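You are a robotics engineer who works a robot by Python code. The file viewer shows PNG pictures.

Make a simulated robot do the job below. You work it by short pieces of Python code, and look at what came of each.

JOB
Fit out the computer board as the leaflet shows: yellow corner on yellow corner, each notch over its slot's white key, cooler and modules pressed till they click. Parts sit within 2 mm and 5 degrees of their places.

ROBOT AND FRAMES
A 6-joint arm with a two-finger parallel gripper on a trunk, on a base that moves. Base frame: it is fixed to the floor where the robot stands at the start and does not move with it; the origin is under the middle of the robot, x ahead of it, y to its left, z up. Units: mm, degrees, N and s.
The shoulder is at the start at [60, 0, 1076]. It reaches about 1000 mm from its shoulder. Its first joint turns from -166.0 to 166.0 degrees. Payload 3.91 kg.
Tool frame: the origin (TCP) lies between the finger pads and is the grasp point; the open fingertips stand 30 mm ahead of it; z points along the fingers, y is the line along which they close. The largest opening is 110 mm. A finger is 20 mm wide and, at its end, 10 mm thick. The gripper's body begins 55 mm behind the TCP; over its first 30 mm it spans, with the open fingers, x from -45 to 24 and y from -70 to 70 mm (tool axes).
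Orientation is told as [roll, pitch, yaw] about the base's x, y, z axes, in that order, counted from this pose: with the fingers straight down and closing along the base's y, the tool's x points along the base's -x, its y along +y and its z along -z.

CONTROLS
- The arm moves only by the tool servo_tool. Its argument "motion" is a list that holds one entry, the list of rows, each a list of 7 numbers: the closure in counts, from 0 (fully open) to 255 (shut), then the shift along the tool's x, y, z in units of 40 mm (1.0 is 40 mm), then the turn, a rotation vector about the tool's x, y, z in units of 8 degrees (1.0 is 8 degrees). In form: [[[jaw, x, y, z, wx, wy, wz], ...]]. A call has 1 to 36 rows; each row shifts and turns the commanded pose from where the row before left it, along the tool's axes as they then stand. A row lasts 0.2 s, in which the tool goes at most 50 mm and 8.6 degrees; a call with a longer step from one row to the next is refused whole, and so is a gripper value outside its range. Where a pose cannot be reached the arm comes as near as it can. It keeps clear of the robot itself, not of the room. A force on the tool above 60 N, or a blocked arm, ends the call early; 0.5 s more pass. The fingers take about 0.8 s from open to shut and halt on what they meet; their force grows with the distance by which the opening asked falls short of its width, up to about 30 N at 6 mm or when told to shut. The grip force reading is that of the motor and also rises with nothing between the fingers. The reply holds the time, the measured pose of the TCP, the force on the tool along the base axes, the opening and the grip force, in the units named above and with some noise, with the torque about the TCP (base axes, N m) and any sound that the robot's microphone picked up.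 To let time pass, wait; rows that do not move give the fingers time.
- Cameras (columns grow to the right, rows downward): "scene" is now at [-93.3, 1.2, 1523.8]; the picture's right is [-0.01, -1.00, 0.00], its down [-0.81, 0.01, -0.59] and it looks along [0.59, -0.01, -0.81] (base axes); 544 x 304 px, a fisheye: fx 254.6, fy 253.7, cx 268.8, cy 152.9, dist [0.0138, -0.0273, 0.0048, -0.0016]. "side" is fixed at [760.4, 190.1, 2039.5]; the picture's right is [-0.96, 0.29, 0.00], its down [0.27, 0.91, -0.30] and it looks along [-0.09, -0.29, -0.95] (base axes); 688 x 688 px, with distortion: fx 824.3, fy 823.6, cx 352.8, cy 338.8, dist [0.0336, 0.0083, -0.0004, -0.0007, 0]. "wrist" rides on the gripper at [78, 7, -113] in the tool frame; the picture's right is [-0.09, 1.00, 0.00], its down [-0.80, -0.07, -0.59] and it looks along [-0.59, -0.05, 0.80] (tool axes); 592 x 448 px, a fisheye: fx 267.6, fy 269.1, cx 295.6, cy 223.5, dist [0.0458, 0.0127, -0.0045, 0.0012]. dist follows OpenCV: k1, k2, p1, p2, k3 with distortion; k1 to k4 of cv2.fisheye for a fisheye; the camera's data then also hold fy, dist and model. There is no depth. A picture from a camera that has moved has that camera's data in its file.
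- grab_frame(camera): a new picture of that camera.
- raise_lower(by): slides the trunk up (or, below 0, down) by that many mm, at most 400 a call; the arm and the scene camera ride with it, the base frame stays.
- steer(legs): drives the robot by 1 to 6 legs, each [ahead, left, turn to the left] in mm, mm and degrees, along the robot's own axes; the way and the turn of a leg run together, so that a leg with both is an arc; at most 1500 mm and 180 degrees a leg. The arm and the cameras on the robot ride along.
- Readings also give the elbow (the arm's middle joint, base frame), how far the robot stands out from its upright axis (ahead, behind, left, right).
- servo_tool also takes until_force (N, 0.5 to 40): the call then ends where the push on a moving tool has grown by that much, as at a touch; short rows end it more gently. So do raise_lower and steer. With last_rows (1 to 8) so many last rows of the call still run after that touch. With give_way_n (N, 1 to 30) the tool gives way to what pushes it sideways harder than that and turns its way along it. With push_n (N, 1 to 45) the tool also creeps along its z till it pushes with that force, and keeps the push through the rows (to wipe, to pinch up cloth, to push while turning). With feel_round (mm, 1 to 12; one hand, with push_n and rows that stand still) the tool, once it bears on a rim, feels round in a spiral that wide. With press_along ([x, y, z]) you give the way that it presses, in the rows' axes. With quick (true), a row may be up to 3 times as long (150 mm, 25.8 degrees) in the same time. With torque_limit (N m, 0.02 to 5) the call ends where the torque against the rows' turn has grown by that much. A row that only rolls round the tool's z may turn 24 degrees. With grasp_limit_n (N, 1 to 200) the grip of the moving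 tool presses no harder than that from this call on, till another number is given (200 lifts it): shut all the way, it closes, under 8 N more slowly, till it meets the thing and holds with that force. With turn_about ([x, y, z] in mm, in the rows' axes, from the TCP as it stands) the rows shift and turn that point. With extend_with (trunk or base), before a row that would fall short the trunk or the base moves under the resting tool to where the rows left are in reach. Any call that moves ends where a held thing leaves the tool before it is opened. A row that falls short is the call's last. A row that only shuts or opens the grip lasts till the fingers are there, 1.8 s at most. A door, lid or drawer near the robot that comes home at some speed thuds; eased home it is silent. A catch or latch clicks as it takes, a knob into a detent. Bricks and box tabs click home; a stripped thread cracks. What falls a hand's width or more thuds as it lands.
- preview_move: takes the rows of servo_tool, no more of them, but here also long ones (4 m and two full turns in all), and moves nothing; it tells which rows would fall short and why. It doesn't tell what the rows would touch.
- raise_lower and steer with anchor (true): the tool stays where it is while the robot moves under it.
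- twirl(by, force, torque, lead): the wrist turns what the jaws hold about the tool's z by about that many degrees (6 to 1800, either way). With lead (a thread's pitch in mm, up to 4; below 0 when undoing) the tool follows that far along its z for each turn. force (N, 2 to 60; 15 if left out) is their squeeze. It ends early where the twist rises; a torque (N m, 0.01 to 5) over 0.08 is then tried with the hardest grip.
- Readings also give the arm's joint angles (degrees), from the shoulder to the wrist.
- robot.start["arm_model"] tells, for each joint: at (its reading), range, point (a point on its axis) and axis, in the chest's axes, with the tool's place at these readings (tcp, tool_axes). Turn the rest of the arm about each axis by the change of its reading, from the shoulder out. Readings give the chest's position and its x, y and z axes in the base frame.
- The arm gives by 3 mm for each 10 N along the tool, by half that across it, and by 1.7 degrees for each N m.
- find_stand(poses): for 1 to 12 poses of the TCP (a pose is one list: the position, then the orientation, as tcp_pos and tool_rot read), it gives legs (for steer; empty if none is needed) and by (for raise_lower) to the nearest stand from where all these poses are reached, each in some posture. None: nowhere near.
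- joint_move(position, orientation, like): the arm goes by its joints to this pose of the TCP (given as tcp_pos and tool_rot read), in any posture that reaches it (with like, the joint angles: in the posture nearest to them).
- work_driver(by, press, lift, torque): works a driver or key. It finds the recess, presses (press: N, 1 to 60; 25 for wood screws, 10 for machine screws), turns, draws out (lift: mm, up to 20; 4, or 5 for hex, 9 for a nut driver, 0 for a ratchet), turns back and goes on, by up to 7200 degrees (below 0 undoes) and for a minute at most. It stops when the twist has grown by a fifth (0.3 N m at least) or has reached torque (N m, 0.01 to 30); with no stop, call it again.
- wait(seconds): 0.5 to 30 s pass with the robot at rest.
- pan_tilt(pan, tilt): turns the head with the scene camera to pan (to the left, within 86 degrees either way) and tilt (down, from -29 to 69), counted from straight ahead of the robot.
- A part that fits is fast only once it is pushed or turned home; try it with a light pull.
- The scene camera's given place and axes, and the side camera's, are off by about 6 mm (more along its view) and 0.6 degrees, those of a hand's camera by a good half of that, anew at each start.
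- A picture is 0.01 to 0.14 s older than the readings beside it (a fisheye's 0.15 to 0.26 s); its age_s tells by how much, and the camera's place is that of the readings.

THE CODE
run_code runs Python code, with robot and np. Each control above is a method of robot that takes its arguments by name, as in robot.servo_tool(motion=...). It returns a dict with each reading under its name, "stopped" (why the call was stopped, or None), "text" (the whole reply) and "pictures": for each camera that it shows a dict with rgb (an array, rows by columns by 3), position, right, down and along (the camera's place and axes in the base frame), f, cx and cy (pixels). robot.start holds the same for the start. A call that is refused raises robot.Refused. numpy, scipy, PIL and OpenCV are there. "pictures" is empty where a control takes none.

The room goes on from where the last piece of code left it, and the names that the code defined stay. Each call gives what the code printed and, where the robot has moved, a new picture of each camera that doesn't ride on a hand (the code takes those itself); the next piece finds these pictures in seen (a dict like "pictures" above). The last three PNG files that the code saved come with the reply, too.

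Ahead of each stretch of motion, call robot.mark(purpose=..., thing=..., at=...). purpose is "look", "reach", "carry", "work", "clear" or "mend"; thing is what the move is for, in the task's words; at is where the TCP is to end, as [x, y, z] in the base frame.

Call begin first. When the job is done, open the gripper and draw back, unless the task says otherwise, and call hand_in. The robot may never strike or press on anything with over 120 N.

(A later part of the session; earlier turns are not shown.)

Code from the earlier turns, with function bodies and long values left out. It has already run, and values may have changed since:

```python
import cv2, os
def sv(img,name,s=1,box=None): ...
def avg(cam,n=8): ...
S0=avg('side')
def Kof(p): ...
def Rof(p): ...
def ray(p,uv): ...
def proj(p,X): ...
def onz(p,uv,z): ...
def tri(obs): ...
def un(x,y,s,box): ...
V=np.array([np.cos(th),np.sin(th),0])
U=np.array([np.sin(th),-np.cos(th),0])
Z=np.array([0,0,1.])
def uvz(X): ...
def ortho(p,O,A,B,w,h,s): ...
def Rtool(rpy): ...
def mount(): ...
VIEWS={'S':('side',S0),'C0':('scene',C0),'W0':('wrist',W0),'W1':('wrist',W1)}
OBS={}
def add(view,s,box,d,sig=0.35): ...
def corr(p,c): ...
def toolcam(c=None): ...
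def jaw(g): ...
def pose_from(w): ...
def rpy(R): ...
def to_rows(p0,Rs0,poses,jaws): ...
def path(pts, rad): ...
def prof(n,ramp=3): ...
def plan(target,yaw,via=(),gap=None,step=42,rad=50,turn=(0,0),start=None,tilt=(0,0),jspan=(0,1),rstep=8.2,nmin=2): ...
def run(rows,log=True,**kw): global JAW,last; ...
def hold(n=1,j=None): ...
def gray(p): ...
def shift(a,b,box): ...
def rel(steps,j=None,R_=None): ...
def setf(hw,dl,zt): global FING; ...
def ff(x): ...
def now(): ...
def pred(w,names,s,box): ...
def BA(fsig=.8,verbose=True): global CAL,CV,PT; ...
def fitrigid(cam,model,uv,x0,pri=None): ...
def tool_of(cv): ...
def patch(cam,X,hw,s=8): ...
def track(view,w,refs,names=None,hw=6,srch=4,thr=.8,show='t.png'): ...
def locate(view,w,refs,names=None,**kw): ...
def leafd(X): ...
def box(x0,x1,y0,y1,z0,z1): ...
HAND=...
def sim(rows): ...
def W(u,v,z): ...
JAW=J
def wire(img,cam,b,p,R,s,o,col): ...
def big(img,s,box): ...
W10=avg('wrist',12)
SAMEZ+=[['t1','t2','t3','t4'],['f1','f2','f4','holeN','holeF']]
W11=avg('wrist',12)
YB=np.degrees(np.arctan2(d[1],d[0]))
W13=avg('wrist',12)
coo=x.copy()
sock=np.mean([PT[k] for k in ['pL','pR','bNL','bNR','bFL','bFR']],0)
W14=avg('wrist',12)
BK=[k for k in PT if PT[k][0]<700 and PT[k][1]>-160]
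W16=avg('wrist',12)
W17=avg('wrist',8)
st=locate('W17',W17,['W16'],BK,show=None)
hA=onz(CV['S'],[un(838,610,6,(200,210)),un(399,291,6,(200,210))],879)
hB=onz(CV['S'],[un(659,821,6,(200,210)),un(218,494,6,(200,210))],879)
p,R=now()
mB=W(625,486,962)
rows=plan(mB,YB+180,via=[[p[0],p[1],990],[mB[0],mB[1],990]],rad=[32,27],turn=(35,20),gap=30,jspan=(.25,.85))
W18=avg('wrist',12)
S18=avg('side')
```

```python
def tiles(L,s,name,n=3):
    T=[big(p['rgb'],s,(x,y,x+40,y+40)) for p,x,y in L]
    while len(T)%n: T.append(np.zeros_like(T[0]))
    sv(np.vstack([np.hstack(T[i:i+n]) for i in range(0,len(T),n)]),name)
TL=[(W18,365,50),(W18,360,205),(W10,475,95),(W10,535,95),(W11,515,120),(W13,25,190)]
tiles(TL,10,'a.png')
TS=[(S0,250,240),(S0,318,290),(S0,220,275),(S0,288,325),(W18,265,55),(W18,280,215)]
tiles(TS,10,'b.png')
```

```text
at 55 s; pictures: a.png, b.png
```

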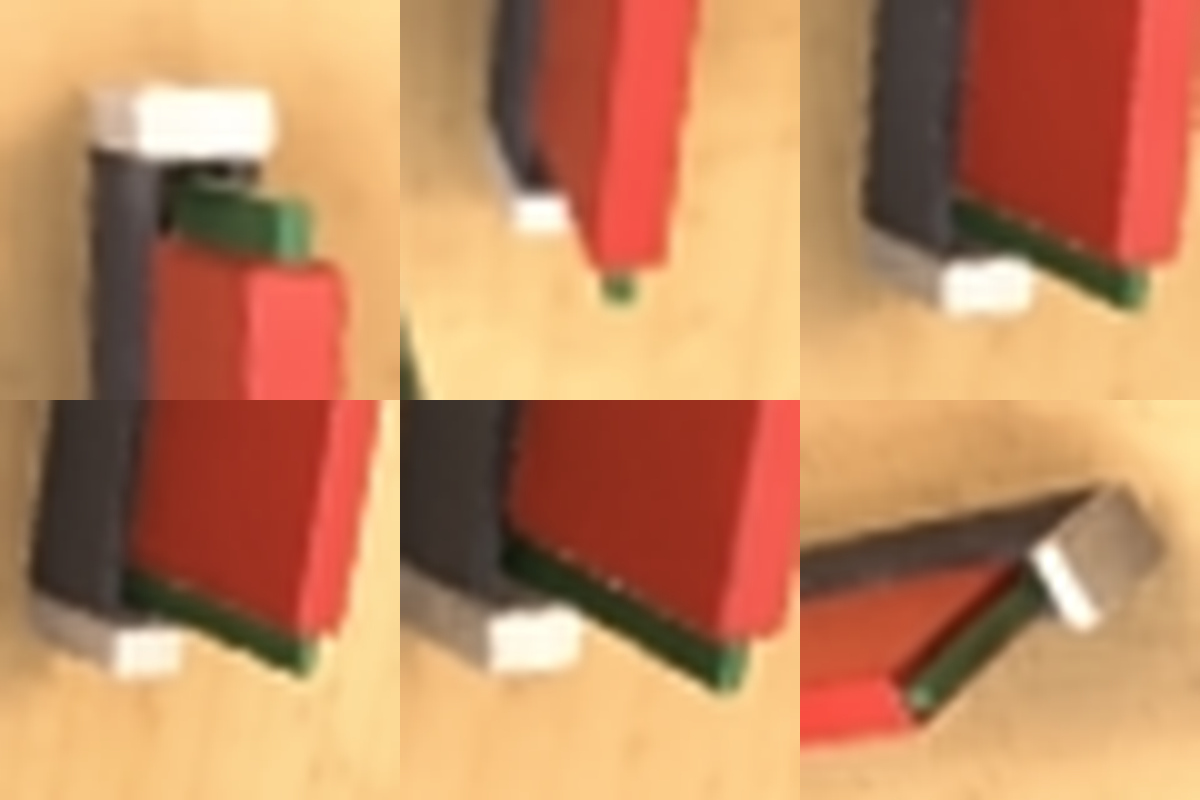

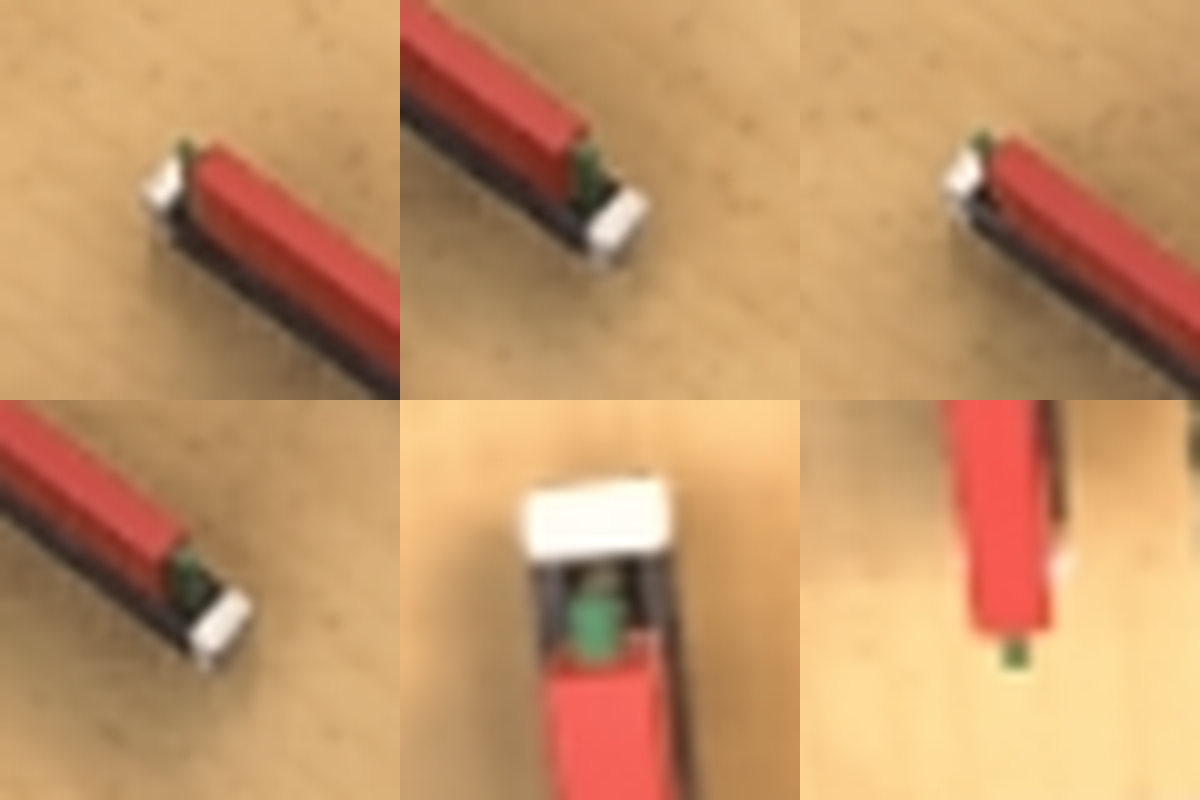

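```python
VIEWS['W18']=('wrist',W18)
for v in ['W8','W9','W14','W15','W17']:
    VIEWS.pop(v)
    for k in [k for k in OBS if k[0]==v]: del OBS[k]
add('W18',10,(365,50),{'hAR':(205,123),'eAR':(295,202),'rAR':(296,265)})
add('W18',10,(360,205),{'rAL':(233,268),'eAL':(222,304)})
add('W10',10,(475,95),{'hBL':(187,286),'rBL':(348,262),'eBL':(335,309)})
add('W10',10,(535,95),{'hAL':(148,252),'rAL':(320,236),'eAL':(307,276)})
add('W11',10,(515,120),{'hBL':(135,240),'rBL':(353,238),'eBL':(330,292)})
add('W13',10,(25,190),{'hBL':(265,187),'rBL':(102,300),'eBL':(128,293)},.5)
add('S',10,(250,240),{'hAR':(163,180),'eAR':(183,143),'rAR':(207,160)})
add('S',10,(318,290),{'hAL':(217,218),'rAL':(176,138)})
add('S',10,(220,275),{'hBR':(163,170),'eBR':(180,135),'rBR':(203,151)})
add('S',10,(288,325),{'hBL':(220,220),'rBL':(176,147)})
add('W18',10,(265,55),{'hBR':(197,119),'eBR':(195,198),'rBR':(199,268)})
add('W18',10,(280,215),{'rBL':(210,233),'eBL':(216,269)})
SAMEZ+=[['hAL','hAR','hBL','hBR'],['rAR','rAL','rBR','rBL'],['eAR','eAL','eBR','eBL']]
MK=['hAL','hAR','hBL','hBR','rAL','rAR','rBL','rBR','eAL','eAR','eBL','eBR']
BA(verbose=MK+['s1L','s1R','s2L','s2R','k1','k2','gNL'])
def onv(p,uv,v):
    d=ray(p,uv); t=(v-p['position']@V)/(d@V); return p['position']+d*t[:,None]
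print('marks',uvz(onv(CV['W10'],un(1000,37,2,(0,0)),489.5)),uvz(onv(CV['W10'],un(1122,121,2,(0,0)),419.5)))
print('holder wall top, red bottom',uvz(onv(CV['W11'],un(102,100,10,(515,120)),490)),uvz(onv(CV['W11'],un(112,100,10,(515,120)),489)))
st=tool_of(CV['W18']); print(uvz(st[0]),rpy(st[1]))
```

```text
cost 75.7917968833065 387
wrist [ 1.98 -1.09 -0.43  0.3   0.23 -0.04] [0.25 0.32 0.48 0.09 0.07 0.07]
side [ 2.87  3.4   5.65  0.55 -0.13 -0.17] [3.38 3.55 1.33 0.19 0.18 0.11]
scene [-0.13  2.2  -3.27 -0.37  0.29  0.6 ] [3.68 3.61 5.3  0.26 0.26 0.25]
S rms 0.23 [ 0.02  0.02  0.01  0.02 -0.01 -0.01] [('hAR', array([ 0.9, -0. ])), ('hBR', array([ 1. , -0.2])), ('oNL', array([0.1, 0.9])), ('t3', array([0.1, 0.9]))]
C0 rms 0.23 [-0.    0.01 -0.01 -0.01  0.01  0.02] []
W0 rms 0.35 [ 0.12 -0.01  0.04 -0.03  0.03 -0.03] [('gNL', array([-0.9, -0.2]))]
W1 rms 0.20 [-1.    1.96  1.8  -0.1   0.08  0.11] []
W2 rms 0.13 [ 0.58 -0.3   1.25 -0.01  0.06  0.02] []
W4 rms 0.08 [-0.03 -0.19 -0.3   0.02 -0.03  0.04] []
W6 rms 0.15 [-0.42 -0.32 -0.52  0.07 -0.05 -0.03] []
W7 rms 0.13 [ 0.1  -0.01  0.35  0.01  0.    0.09] []
W10 rms 0.12 [-0.72 -0.27 -0.58  0.06 -0.    0.02] []
W11 rms 0.17 [ 0.38 -0.21  0.57  0.02 -0.02 -0.07] []
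W13 rms 0.17 [ 0.19 -0.13 -1.14  0.08 -0.04 -0.06] [('hAL', array([-0.8, -0.2]))]
W16 rms 0.12 [-0.55  0.72  0.07 -0.05 -0.05 -0.05] []
W18 rms 0.15 [ 0.01 -0.05  0.06  0.02  0.   -0.03] []
eAL [ 662.05 -216.54  900.53] [559.3  415.2  900.53] [0.56 0.39 0.63]
eAR [ 738.94 -324.44  900.53] [691.79 415.6  900.53] [0.41 0.45 0.67]
eBL [ 719.14 -175.92  900.56] [559.14 485.26 900.56] [0.38 0.32 0.57]
eBR [ 795.7  -284.1   900.54] [691.67 485.24 900.54] [0.36 0.39 0.66]
gNL [415.18  14.34 873.63] [228.21 347.13 873.63] [0.48 0.41 0.6 ]
hAL [ 660.28 -212.84  881.63] [555.25 415.89 881.63] [0.42 0.42 0.58]
hAR [ 741.58 -327.6   881.81] [695.9  415.93 881.81] [0.45 0.47 0.66]
hBL [ 717.05 -172.54  881.7 ] [555.17 485.51 881.7 ] [0.39 0.34 0.57]
hBR [ 798.35 -287.15  881.72] [695.69 485.63 881.72] [0.41 0.42 0.65]
k1 [499.61 -64.76 880.76] [341.55 370.33 880.76] [0.33 0.37 0.62]
k2 [524.95 -47.09 880.64] [341.78 401.22 880.64] [0.31 0.33 0.61]
rAL [ 664.11 -219.99  900.92] [563.31 414.88 900.92] [0.46 0.37 0.6 ]
rAR [ 736.54 -321.09  900.92] [687.67 415.57 900.92] [0.41 0.44 0.66]
rBL [ 721.45 -179.32  901.18] [563.25 485.19 901.18] [0.36 0.32 0.56]
rBR [ 793.29 -280.44  901.01] [687.29 485.38 901.01] [0.36 0.39 0.65]
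s1L [451.97   3.05 883.6 ] [258.69 370.64 883.6 ] [0.41 0.39 0.59]
s1R [ 531.57 -109.65  883.68] [396.66 370.47 883.68] [0.34 0.39 0.58]
s2L [477.43  20.72 883.81] [258.97 401.62 883.81] [0.34 0.32 0.56]
s2R [556.51 -92.17 883.81] [396.81 400.93 883.81] [0.33 0.36 0.58]
marks [[638.95 489.5  889.14]] [[610.7  419.5  888.85]]
holder wall top, red bottom [[565.31 490.   880.5 ]] [[565.25 489.   880.49]]
[626.05 486.51 963.23] [ -0.09  -0.04 125.03]
at 55 s; pictures: none, as the robot has not moved
```

```python
mB=(PT['eBL']+PT['eBR']+PT['rBL']+PT['rBR'])/4
run(plan([mB[0],mB[1],914],125.3,step=15,start=st,gap=20)+hold(3,jaw(20)))
W19=avg('wrist',12)
st=locate('W19',W19,['W18'],MK)
print(st[1].T@(mB-st[0]))
sv(W19['rgb'],'a.png',5,(215,50,440,280))
```

```text
time: 57.2 | tcp_pos: [757.7, -228.9, 914.6] | tool_rot: [0.2, 0.0, 125.6] | force: [-0.9, -0.1, 0.0] | mean force: [-0.05, 0.02, -0.09] | ft_torque: [0.0, -0.04, 0.01] | finger_gap: 19.8 | finger_force: 0.0 | joint angles: [-33.1, 41.8, 0.0, 99.0, 0.1, 39.3, -92.1] | joints allow a turn about the tool's z of: [260.0, -80.0]
  pose [ 756.32 -229.29  914.22] [624.18 484.76 914.22] [  0.26   0.01 125.5 ]
hAR 0.99 du 0.4 dv -1.4; hBR 0.99 du 0.5 dv -1.5; rAR 0.95 du 0.5 dv -1.1; rBR 0.96 du 0.8 dv -1.4; eAR 0.93 du 0.6 dv 0.8; eBR 0.98 du 0.8 dv -1.4
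W19 n 6 rms 1.02 [-1.16  0.94 -0.09  0.01 -0.02 -0.09] tool [ 757.01 -228.07  914.85] [623.58 486.03 914.85] [  0.19   0.02 125.56]
[ 1.74  0.73 14.03]
at 57 s; pictures: scene, side, t.png, a.png
```

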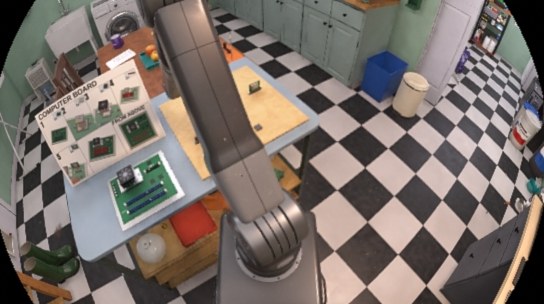

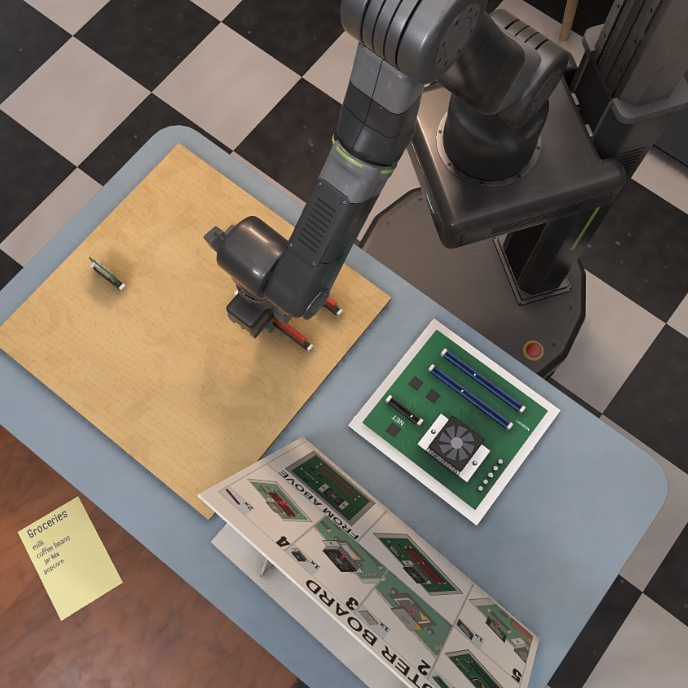

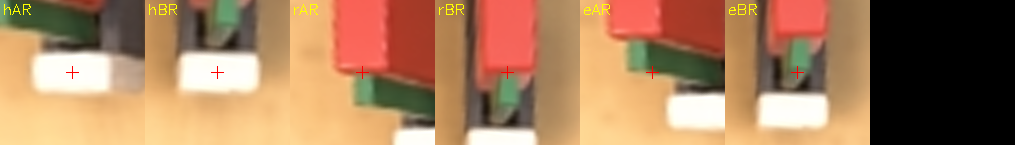

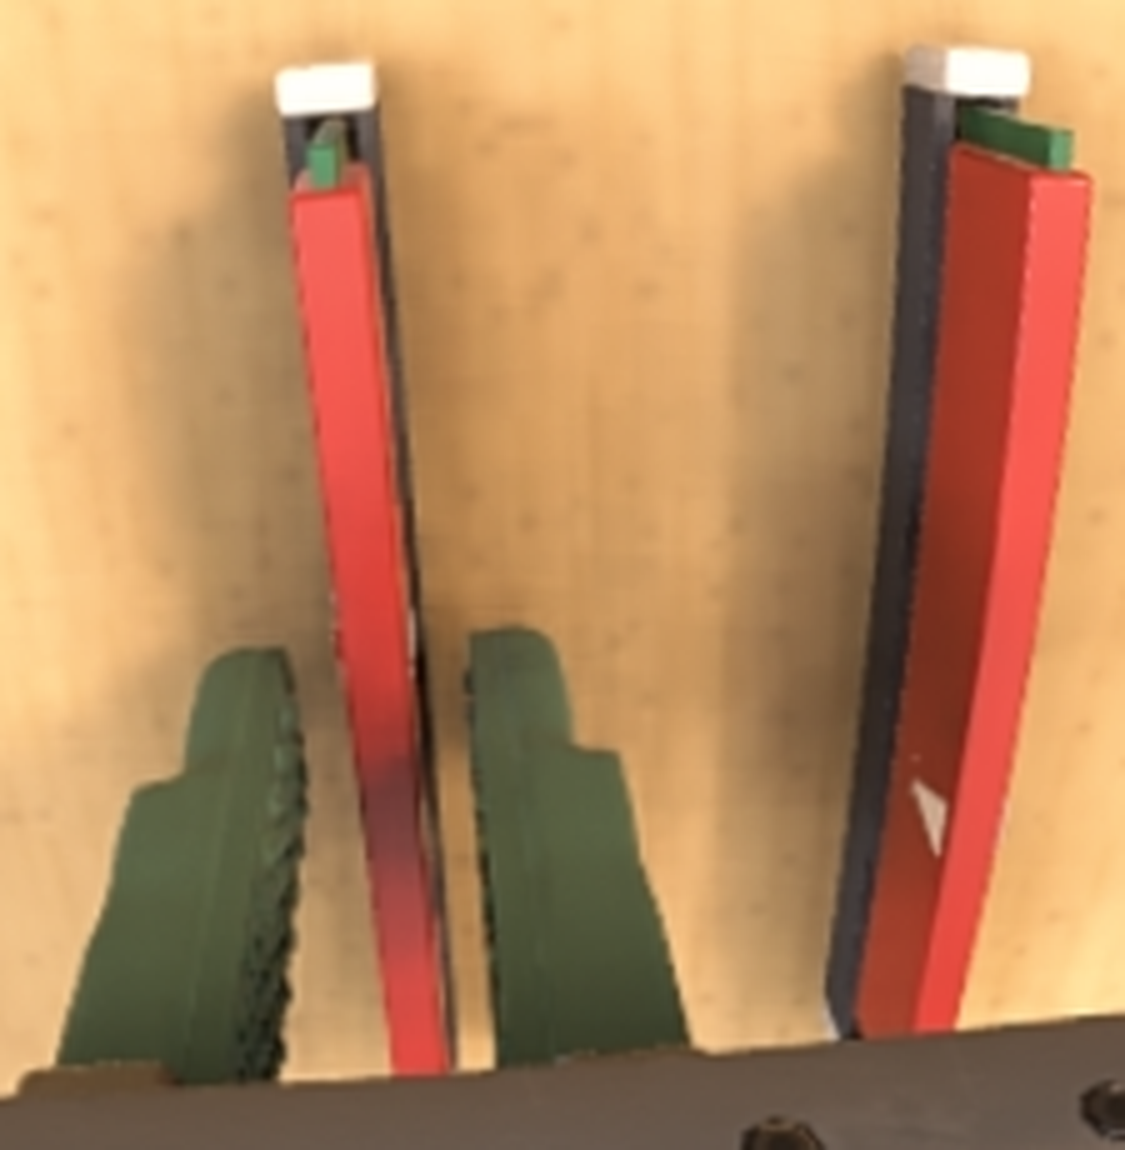

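```python
add('W19',5,(215,50),{'eAR':(1062,129),'rAR':(1062,173),'eBR':(322,145),'rBR':(327,193),'hAR':(987,73),'hBR':(326,88)})
run([[JAW,1.3/40,.6/40,.3/40,0,0,.2/8]]+hold(3,255))
W20=avg('wrist',12)
st=locate('W20',W20,['W19'],['hAR','hBR','rAR','eAR'],show=None)
sv(W20['rgb'],'a.png',5,(215,50,440,280))
```

```text
time: 58.5 | tcp_pos: [756.8, -230.1, 915.0] | tool_rot: [0.3, 0.0, 125.6] | force: [0.8, 0.8, 0.0] | mean force: [-0.01, 0.18, -0.12] | ft_torque: [0.01, 0.0, 0.0] | finger_gap: 5.9 | finger_force: 29.8 | joint angles: [-32.9, 41.7, 0.0, 99.0, 0.1, 39.4, -92.2] | joints allow a turn about the tool's z of: [260.0, -80.0]
  pose [ 756.7  -228.63  914.14] [623.86 485.46 914.14] [  0.23  -0.05 125.51]
hAR 0.99 du -1.0 dv 0.4; hBR 0.99 du -0.9 dv 0.0; rAR 0.99 du -0.8 dv 0.5; eAR 0.99 du -0.6 dv 0.6
W20 n 4 rms 0.19 [ 0.01 -0.1  -1.2   0.04 -0.01  0.  ] tool [ 757.15 -229.38  914.99] [624.73 485.39 914.99] [  0.23  -0.01 125.51]
at 59 s; pictures: scene, side, a.png
```

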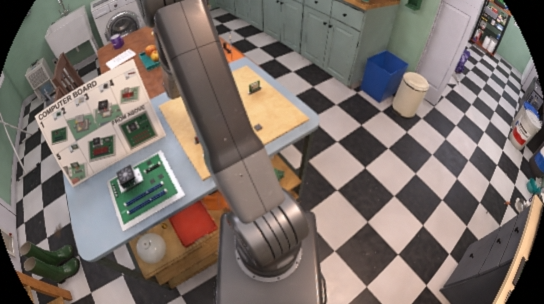

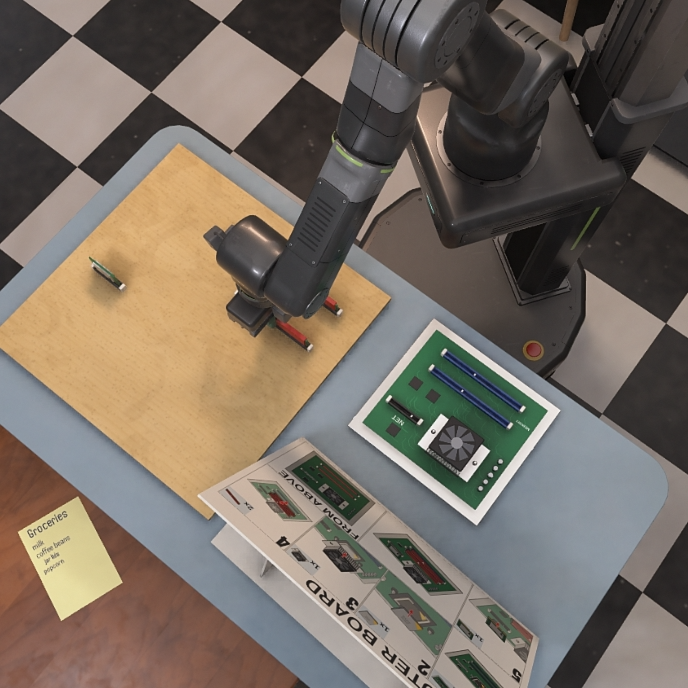

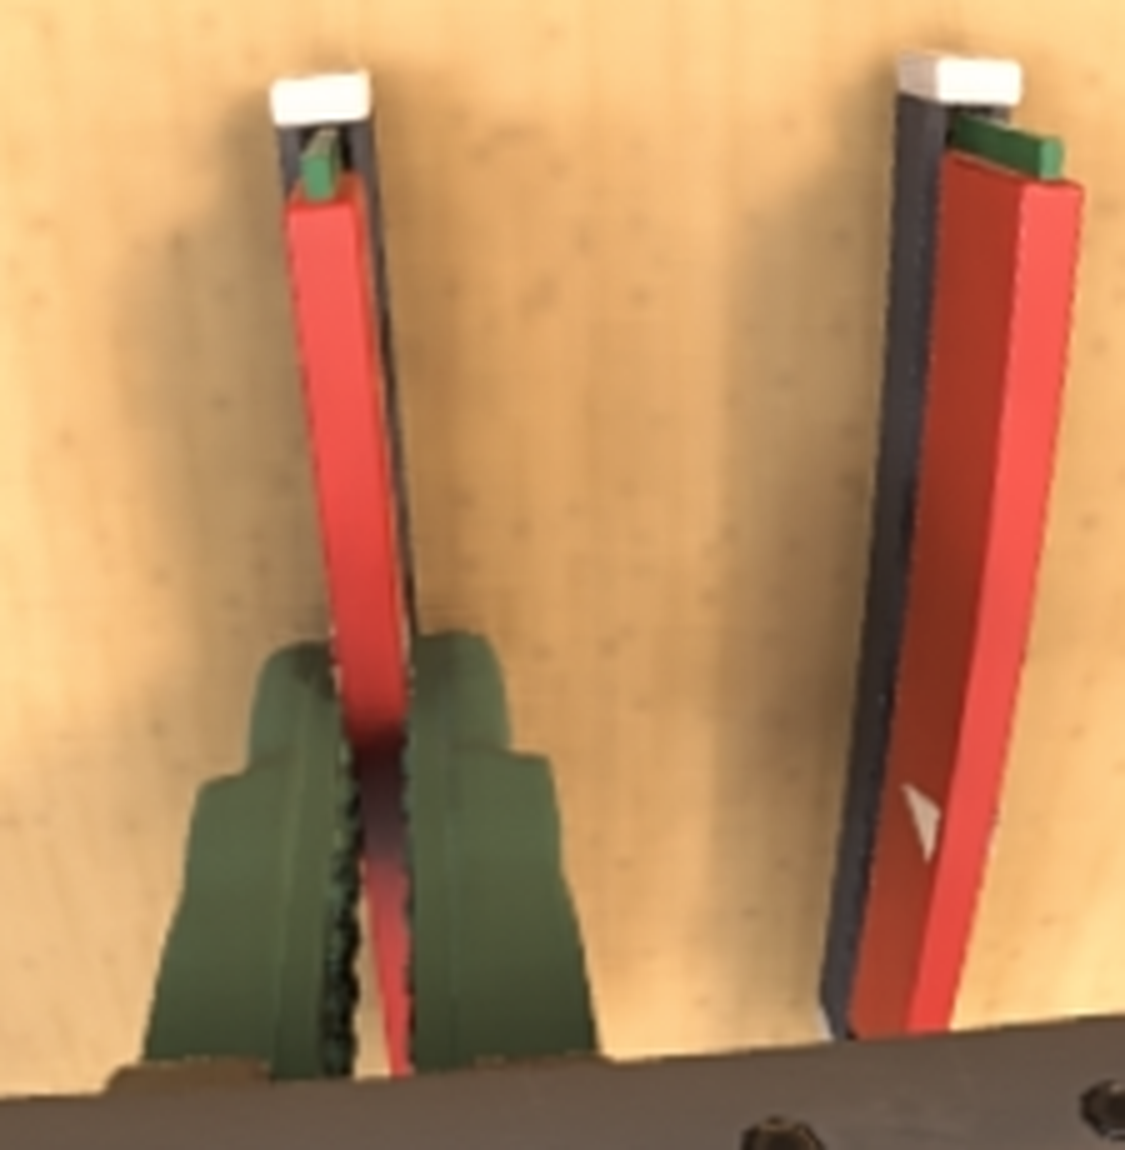

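```python
s2=(PT['s2L']+PT['s2R'])/2; s1=(PT['s1L']+PT['s1R'])/2
d=PT['s1R']-PT['s1L']+PT['s2R']-PT['s2L']+PT['gNR']-PT['gNL']+PT['gFR']-PT['gFL']; YB=np.degrees(np.arctan2(d[1],d[0])); print(YB,uvz(s2))
mo=st[1].T@(mB-st[0]); print(mo)
p,R=now(); t=s2-.7*U
robot.mark(purpose='carry',thing='first memory module',at=[float(t[0]),float(t[1]),920])
rows=plan([t[0],t[1],935],YB+180,via=[[p[0],p[1],978],[t[0],t[1],978]],rad=[40,38],turn=(30,10),step=32)
print(len(rows),robot.preview_move(motion=[rows])['text'])
run(rows+hold(3))
W21=avg('wrist',12); S21=avg('side')
st=locate('W21',W21,['W13','W7','W1'],['gNR','gFR','s1R','s2R','nR','nL','kn','k1','q1','q2','q3','s1L'],thr=.7)
print(shift(W20,W21,(275,78,284,110)))
sv(W21['rgb'],'a.png',2); sv(W21['rgb'],'b.png',10,(235,40,355,130))
```

```text
-54.79273412348211 [327.89 401.27 883.81]
[ 0.61  0.07 14.17]
15 every row is in reach
time: 62.6 | tcp_pos: [516.6, -36.7, 932.8] | tool_rot: [0.2, 0.1, 125.0] | force: [0.0, -0.2, -0.2] | mean force: [0.15, -0.01, -0.51] | ft_torque: [0.02, 0.01, -0.03] | finger_gap: 5.9 | finger_force: 29.7 | joint angles: [-75.5, 37.2, 0.0, 103.7, 0.0, 39.3, -49.0] | joints allow a turn about the tool's z of: [220.0, -120.0]
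  pose [516.26 -34.43 933.57] [326.43 401.44 933.57] [  0.12   0.2  125.12]
gNR 0.99 du -1.9 dv -0.4; gFR 0.99 du -2.5 dv 1.1; s1R 0.97 du -2.1 dv -0.2; s2R 0.95 du -2.2 dv 0.0; nR 0.71 du -2.8 dv 0.5; nL 0.96 du -2.4 dv 0.5; kn 0.97 du -2.9 dv 0.6; k1 0.94 du -2.4 dv -0.2; s1L 0.87 du -3.2 dv -1.1
W21 n 9 rms 0.27 [-0.35 -2.31 -0.25  0.04 -0.08  0.18] tool [517.78 -35.98 932.35] [328.57 401.79 932.35] [  0.17   0.24 124.92]
[-0.07  0.12]
at 63 s; pictures: scene, side, t.png, a.png, b.png
```

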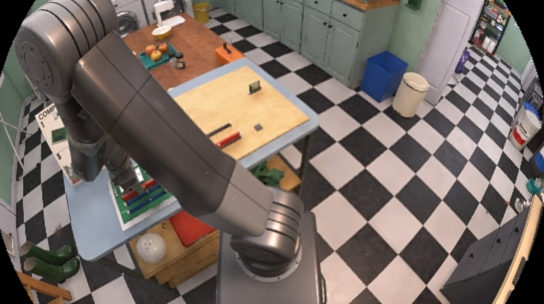

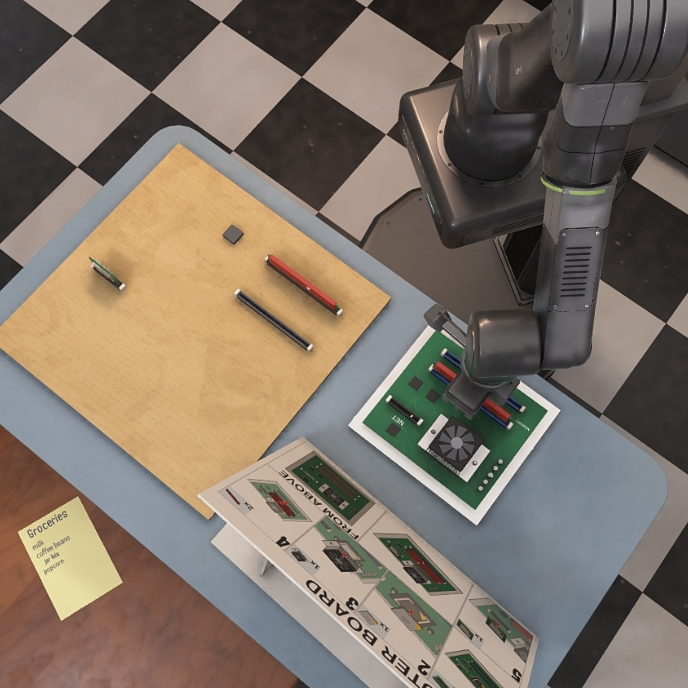

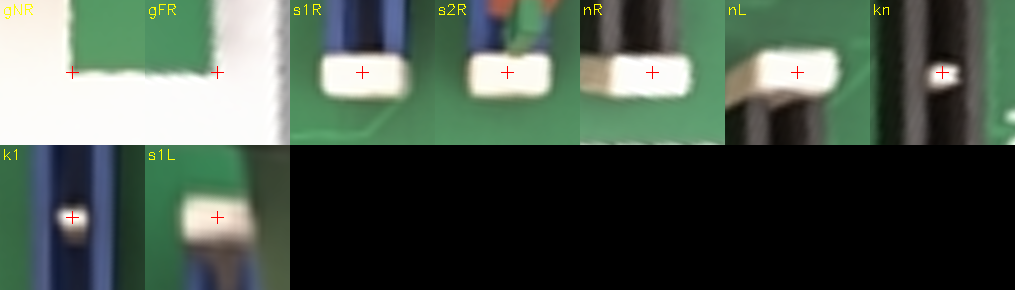

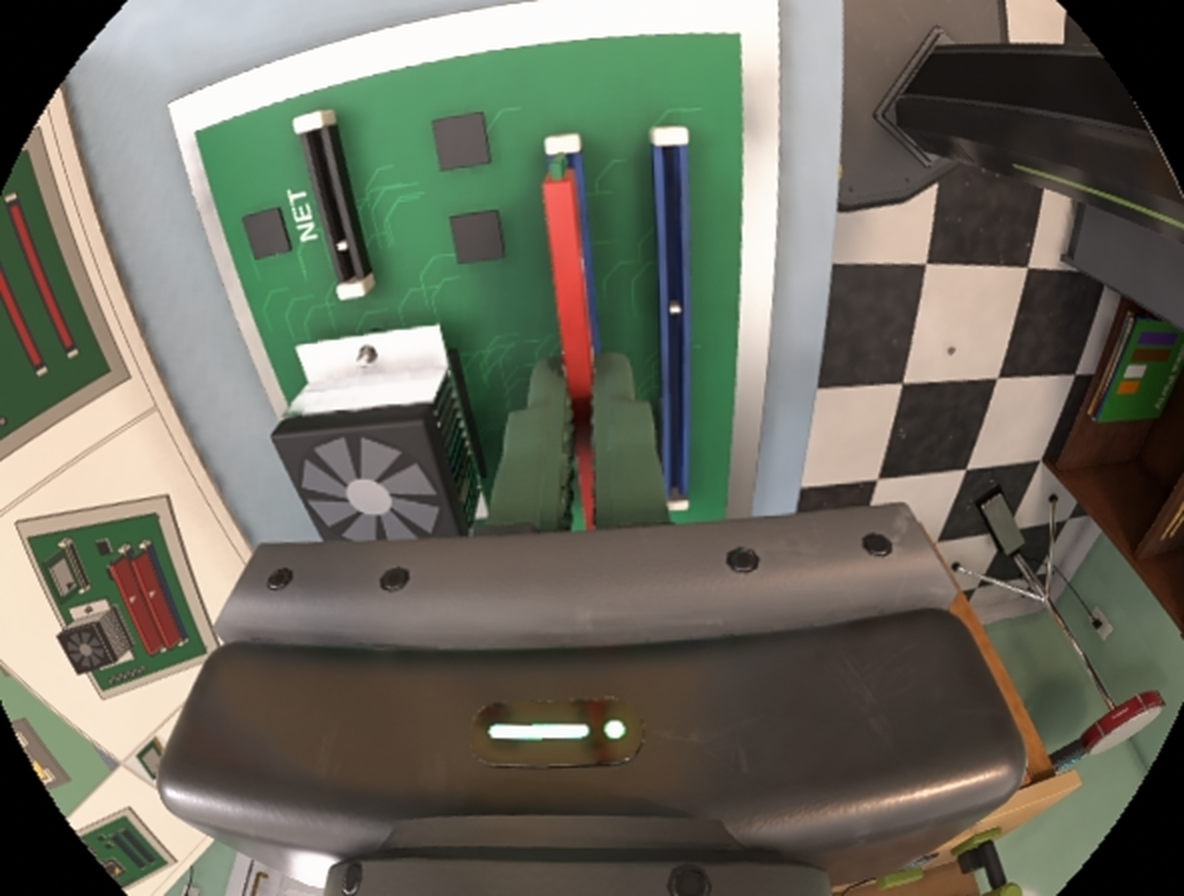

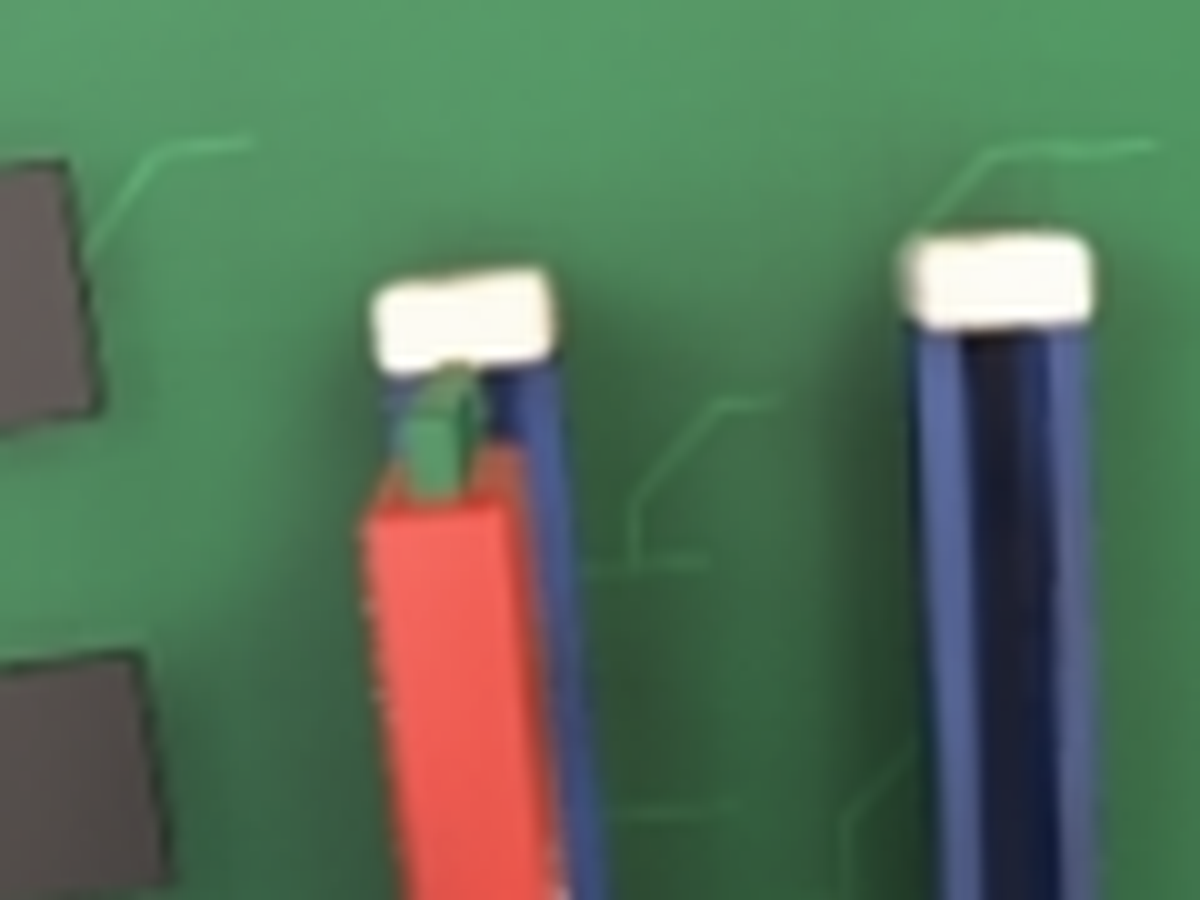

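```python
add('W21',10,(235,40),{'s2R':(463,322),'s1R':(1005,280)},.25)
add('W21',2,(0,0),{'q1':(461,141),'q2':(478,236),'q3':(266.5,234)},.5)
BA(verbose=['s1L','s1R','s2L','s2R','k1','k2','nL','nR','kn','eBR','eBL','rBR','rBL','eAR','eAL','rAR','rAL'])
s2=(PT['s2L']+PT['s2R'])/2; s1=(PT['s1L']+PT['s1R'])/2
d=PT['s1R']-PT['s1L']+PT['s2R']-PT['s2L']+PT['gNR']-PT['gNL']+PT['gFR']-PT['gFL']; YB=np.degrees(np.arctan2(d[1],d[0])); print(YB,uvz(s2))
tc=toolcam(CAL['wrist']); s20=tool_of(CV['W20']); mB=(PT['eBL']+PT['eBR']+PT['rBL']+PT['rBR'])/4
print('in hand at pick',[s20[1].T@(x-s20[0]) for x in (mB,PT['rBR'],PT['eBR'])])
print('now',onz(tc,un(434,516,10,(235,40)),14),onz(tc,un(429,422,10,(235,40)),14.4),onz(tc,un(458,362,10,(235,40)),45))
st=tool_of(CV['W21']); print(uvz(st[0]),rpy(st[1]))
for x in (-66,.6,67.2): print(uvz(st[0]+st[1]@np.array([x,0,45])))
im=ortho(dict(tc,rgb=W21['rgb']),np.array([75,-10,14.]),np.array([-1.,0,0]),np.array([0,1.,0]),120,20,10).copy(); cv2.line(im,(0,100),(1200,100),(0,0,255)); sv(im,'a.png')
sv(S21['rgb'],'b.png',10,(420,340,535,440))
```

```text
cost 93.81923110232799 431
wrist [ 2.03 -1.19 -0.71  0.31  0.21  0.01] [0.24 0.31 0.45 0.08 0.06 0.06]
side [ 1.96  3.58  4.69  0.56 -0.07 -0.15] [3.29 3.53 1.25 0.19 0.18 0.11]
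scene [-0.27  2.4  -4.04 -0.38  0.29  0.62] [3.68 3.62 5.32 0.26 0.26 0.25]
S rms 0.24 [ 0.01  0.02  0.01  0.02 -0.   -0.01] [('hAR', array([ 1., -0.])), ('hBR', array([ 1.1, -0.3])), ('oNL', array([0.1, 0.9])), ('t3', array([0.1, 0.9]))]
C0 rms 0.24 [-0.    0.01 -0.01 -0.01  0.01  0.02] []
W0 rms 0.35 [ 0.14  0.01  0.05 -0.04  0.06 -0.04] [('gNL', array([-0.8, -0.2]))]
W1 rms 0.20 [-0.94  2.2   1.57 -0.09  0.09  0.09] []
W2 rms 0.13 [ 0.48 -0.17  1.23 -0.01  0.05  0.02] []
W4 rms 0.08 [-0.12 -0.11 -0.3   0.01 -0.05  0.03] []
W6 rms 0.16 [-0.51 -0.3  -0.65  0.08 -0.06 -0.05] []
W7 rms 0.13 [ 0.01 -0.    0.24  0.01 -0.01  0.07] []
W10 rms 0.13 [-0.67 -0.22 -0.54  0.02  0.01  0.  ] []
W11 rms 0.17 [ 0.44 -0.14  0.67  0.   -0.02 -0.08] []
W13 rms 0.19 [ 0.34 -0.02 -1.2   0.08 -0.   -0.06] [('hAL', array([-0.8, -0.2]))]
W16 rms 0.16 [-0.35  0.85  0.03 -0.05 -0.02 -0.06] []
W18 rms 0.14 [ 0.19 -0.03  0.18 -0.    0.04 -0.02] []
W19 rms 0.06 [-0.7   0.4   0.39 -0.08 -0.08 -0.05] []
W20 rms 0.11 [ 0.31 -0.19 -0.55  0.07  0.05  0.02] []
W21 rms 0.20 [-0.05 -1.38  0.07  0.14 -0.09  0.16] []
eAL [ 661.71 -216.63  900.53] [559.17 414.86 900.53] [0.53 0.35 0.61]
eAR [ 738.73 -324.68  900.47] [691.87 415.28 900.47] [0.35 0.35 0.63]
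eBL [ 718.89 -176.02  900.57] [559.07 485.   900.57] [0.36 0.3  0.54]
eBR [ 795.5  -284.33  900.51] [691.73 484.93 900.51] [0.29 0.31 0.63]
k1 [499.27 -64.61 880.93] [341.24 370.13 880.93] [0.29 0.31 0.57]
k2 [524.61 -46.97 880.79] [341.48 401.02 880.79] [0.28 0.3  0.58]
kn [605.63 -32.11 880.88] [376.17 475.72 880.88] [0.3  0.27 0.59]
nL [597.44 -20.3  884.1 ] [361.8  475.86 884.1 ] [0.28 0.26 0.55]
nR [629.35 -65.33 884.31] [416.99 475.89 884.31] [0.31 0.28 0.55]
rAL [ 663.79 -220.09  900.95] [563.2  414.56 900.95] [0.44 0.34 0.58]
rAR [ 736.23 -321.31  900.92] [687.67 415.19 900.92] [0.35 0.34 0.63]
rBL [ 721.21 -179.42  901.2 ] [563.19 484.93 901.2 ] [0.34 0.29 0.54]
rBR [ 793.   -280.74  900.99] [687.36 484.97 900.99] [0.29 0.31 0.63]
s1L [451.49   3.18 883.68] [258.3  370.32 883.68] [0.36 0.35 0.55]
s1R [ 531.21 -109.8   883.66] [396.58 370.1  883.66] [0.28 0.31 0.55]
s2L [477.08  20.91 883.91] [258.62 401.45 883.91] [0.31 0.3  0.55]
s2R [556.34 -92.08 883.87] [396.63 400.84 883.87] [0.27 0.28 0.54]
-54.808287876052695 [327.63 401.14 883.89]
in hand at pick [array([ 0.82, -0.09, 13.52]), array([62.84,  0.13, 13.36]), array([67.21,  0.19, 13.84])]
now [[62.32 -0.24 14.  ]] [[66.62 -0.03 14.4 ]] [[66.63 -0.24 45.  ]]
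[327.8  401.57 932.5 ] [  0.15   0.34 124.94]
[262.07 401.86 887.1 ]
[328.67 401.44 887.51]
[395.27 401.02 887.91]
at 63 s; pictures: a.png, b.png
```

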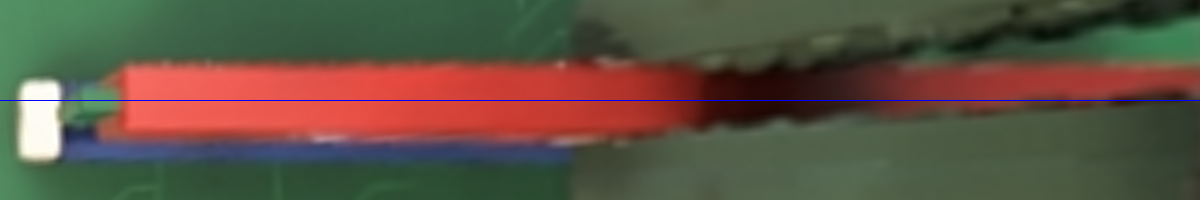

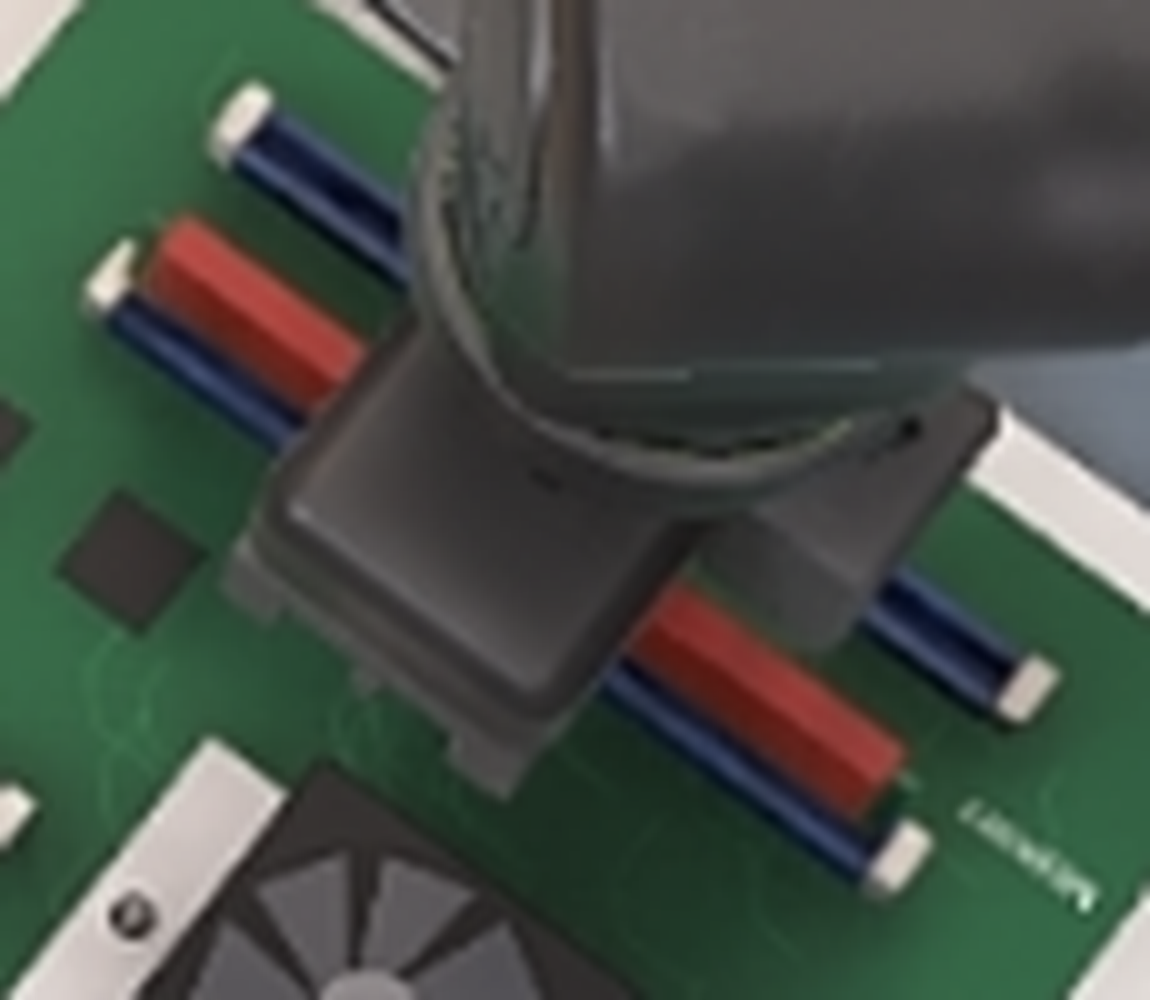

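```python
q=onz(CV['S'],[un(176,231,10,(420,340)),un(895,765,10,(420,340))],918.6); print(uvz(q),uvz(q.mean(0)))
rows=rel([(-.9*U-.35*V)/2-1.2*Z]*2); rows[0][6]=-.15/8
run(rows+hold(3))
W22=avg('wrist',12)
RK=['gNR','gFR','s1R','nR','nL','kn','k1','s1L']
st=locate('W22',W22,['W21'],RK,show=None)
for x in (-66,.5,67): print(uvz(st[0]+st[1]@np.array([x,0,45])))
sv(W22['rgb'],'b.png',10,(235,40,355,130))
```

```text
[[390.43 400.64 918.6 ]
 [267.02 401.26 918.6 ]] [328.73 400.95 918.6 ]
time: 63.7 | tcp_pos: [516.9, -34.9, 931.1] | tool_rot: [0.2, 0.1, 125.0] | force: [0.1, 0.3, -0.2] | mean force: [0.11, -0.05, -0.62] | ft_torque: [0.01, 0.01, -0.03] | finger_gap: 5.9 | finger_force: 30.4 | joint angles: [-75.6, 37.5, 0.0, 103.5, 0.0, 39.1, -48.9] | joints allow a turn about the tool's z of: [220.0, -120.0]
  pose [516.93 -34.18 929.63] [326.6  402.13 929.63] [  0.08   0.21 125.03]
gNR 1.00 du -0.4 dv 0.2; gFR 1.00 du -0.8 dv -0.6; s1R 0.99 du 0.0 dv 0.0; nR 0.99 du -0.8 dv -0.5; nL 0.99 du 0.0 dv -0.5; kn 0.99 du -0.4 dv -0.5; k1 0.97 du 0.2 dv 0.2; s1L 0.97 du 0.6 dv -0.1
W22 n 8 rms 0.20 [-0.05  0.3  -0.94 -0.   -0.05  0.08] tool [517.22 -34.36 930.57] [326.92 402.27 930.57] [  0.09   0.2  124.94]
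[261.08 402.62 885.34]
[327.58 402.2  885.57]
[394.08 401.77 885.81]
at 64 s; pictures: scene, side, b.png
```

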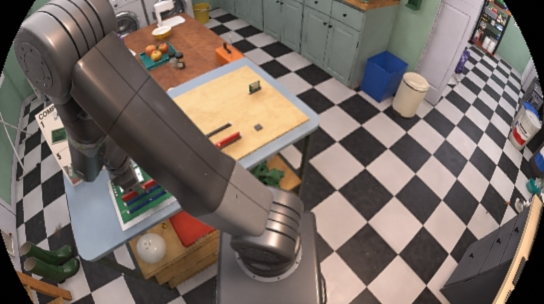

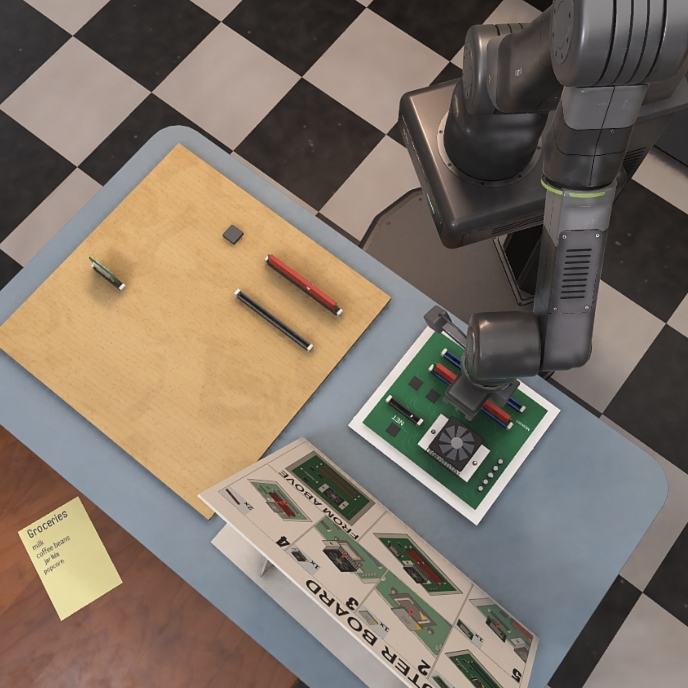

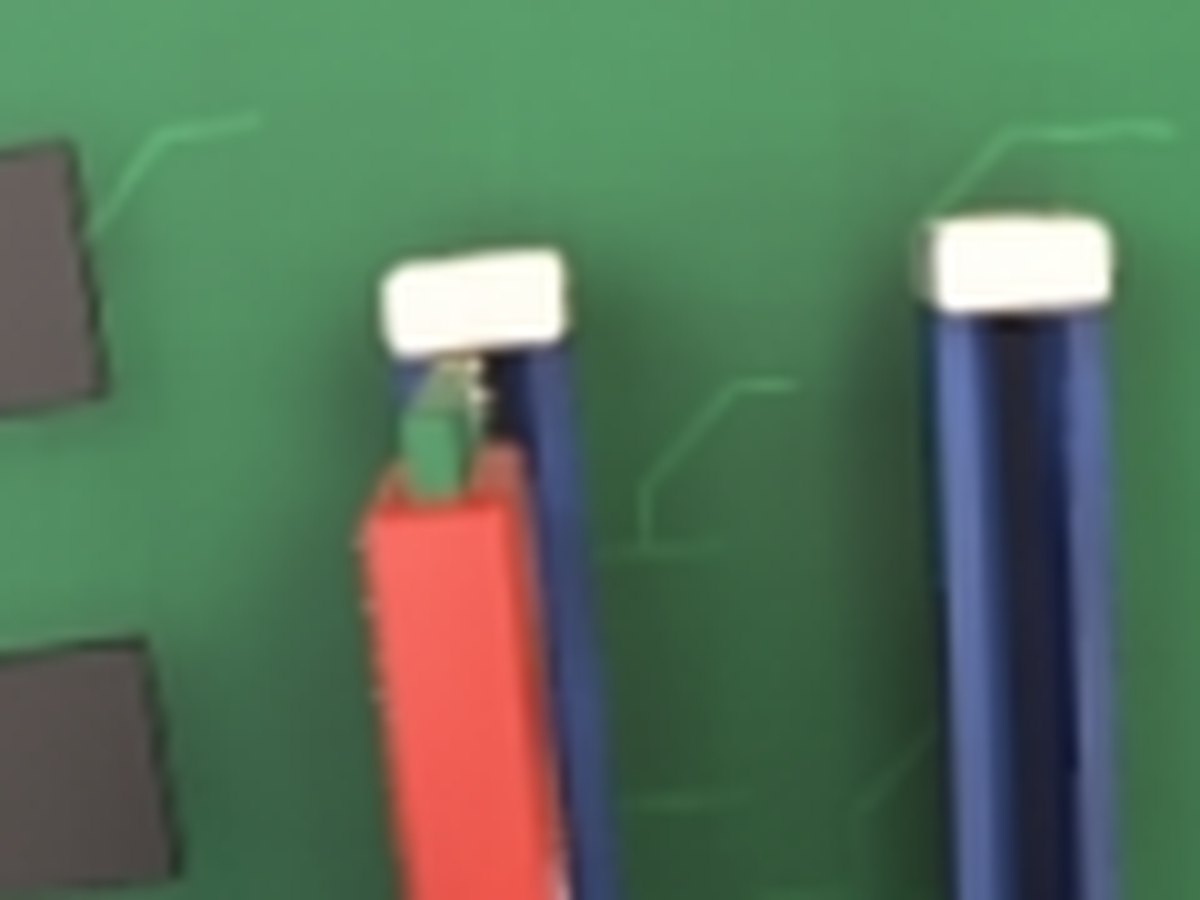

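```python
rows=rel([(-1.0*V)/2-.6*Z]*2+[[0,0,-.9]]*12); rows[0][6]=-.15/8
run(rows+hold(3),until_force=4,last_rows=3)
W23=avg('wrist',12)
st=locate('W23',W23,['W22'],RK,show=None)
for x in (-66,.5,67): print(uvz(st[0]+st[1]@np.array([x,0,45])))
sv(W23['rgb'],'b.png',10,(235,40,355,130))
```

```text
time: 66.7 | tcp_pos: [516.4, -35.1, 926.2] | tool_rot: [0.2, 0.0, 125.0] | force: [-0.2, 0.8, -1.4] | mean force: [-0.47, 0.51, -1.33] | ft_torque: [0.06, 0.01, 0.03] | finger_gap: 5.9 | finger_force: 29.5 | joint angles: [-75.7, 38.0, 0.0, 103.7, 0.1, 38.3, -48.9] | joints allow a turn about the tool's z of: [220.0, -120.0] | a touch in row 9; it went on from row 15
  pose [516.32 -33.17 927.12] [325.43 402.23 927.12] [  0.16   0.11 125.01]
gNR 1.00 du -1.1 dv 0.4; gFR 1.00 du -1.4 dv 1.5; s1R 1.00 du -1.1 dv 0.4; nR 1.00 du -1.5 dv 1.2; nL 0.99 du -1.4 dv 1.2; kn 0.99 du -1.5 dv 1.1; k1 0.96 du -1.5 dv 0.6; s1L 0.97 du -2.4 dv 0.2
W23 n 8 rms 0.20 [ 0.45 -1.45  0.1   0.06 -0.01  0.06] tool [516.57 -34.44 926.1 ] [326.61 401.69 926.1 ] [  0.19   0.16 124.95]
[260.74 401.94 880.91]
[327.24 401.53 881.1 ]
[393.74 401.13 881.29]
at 67 s; pictures: scene, side, b.png
```

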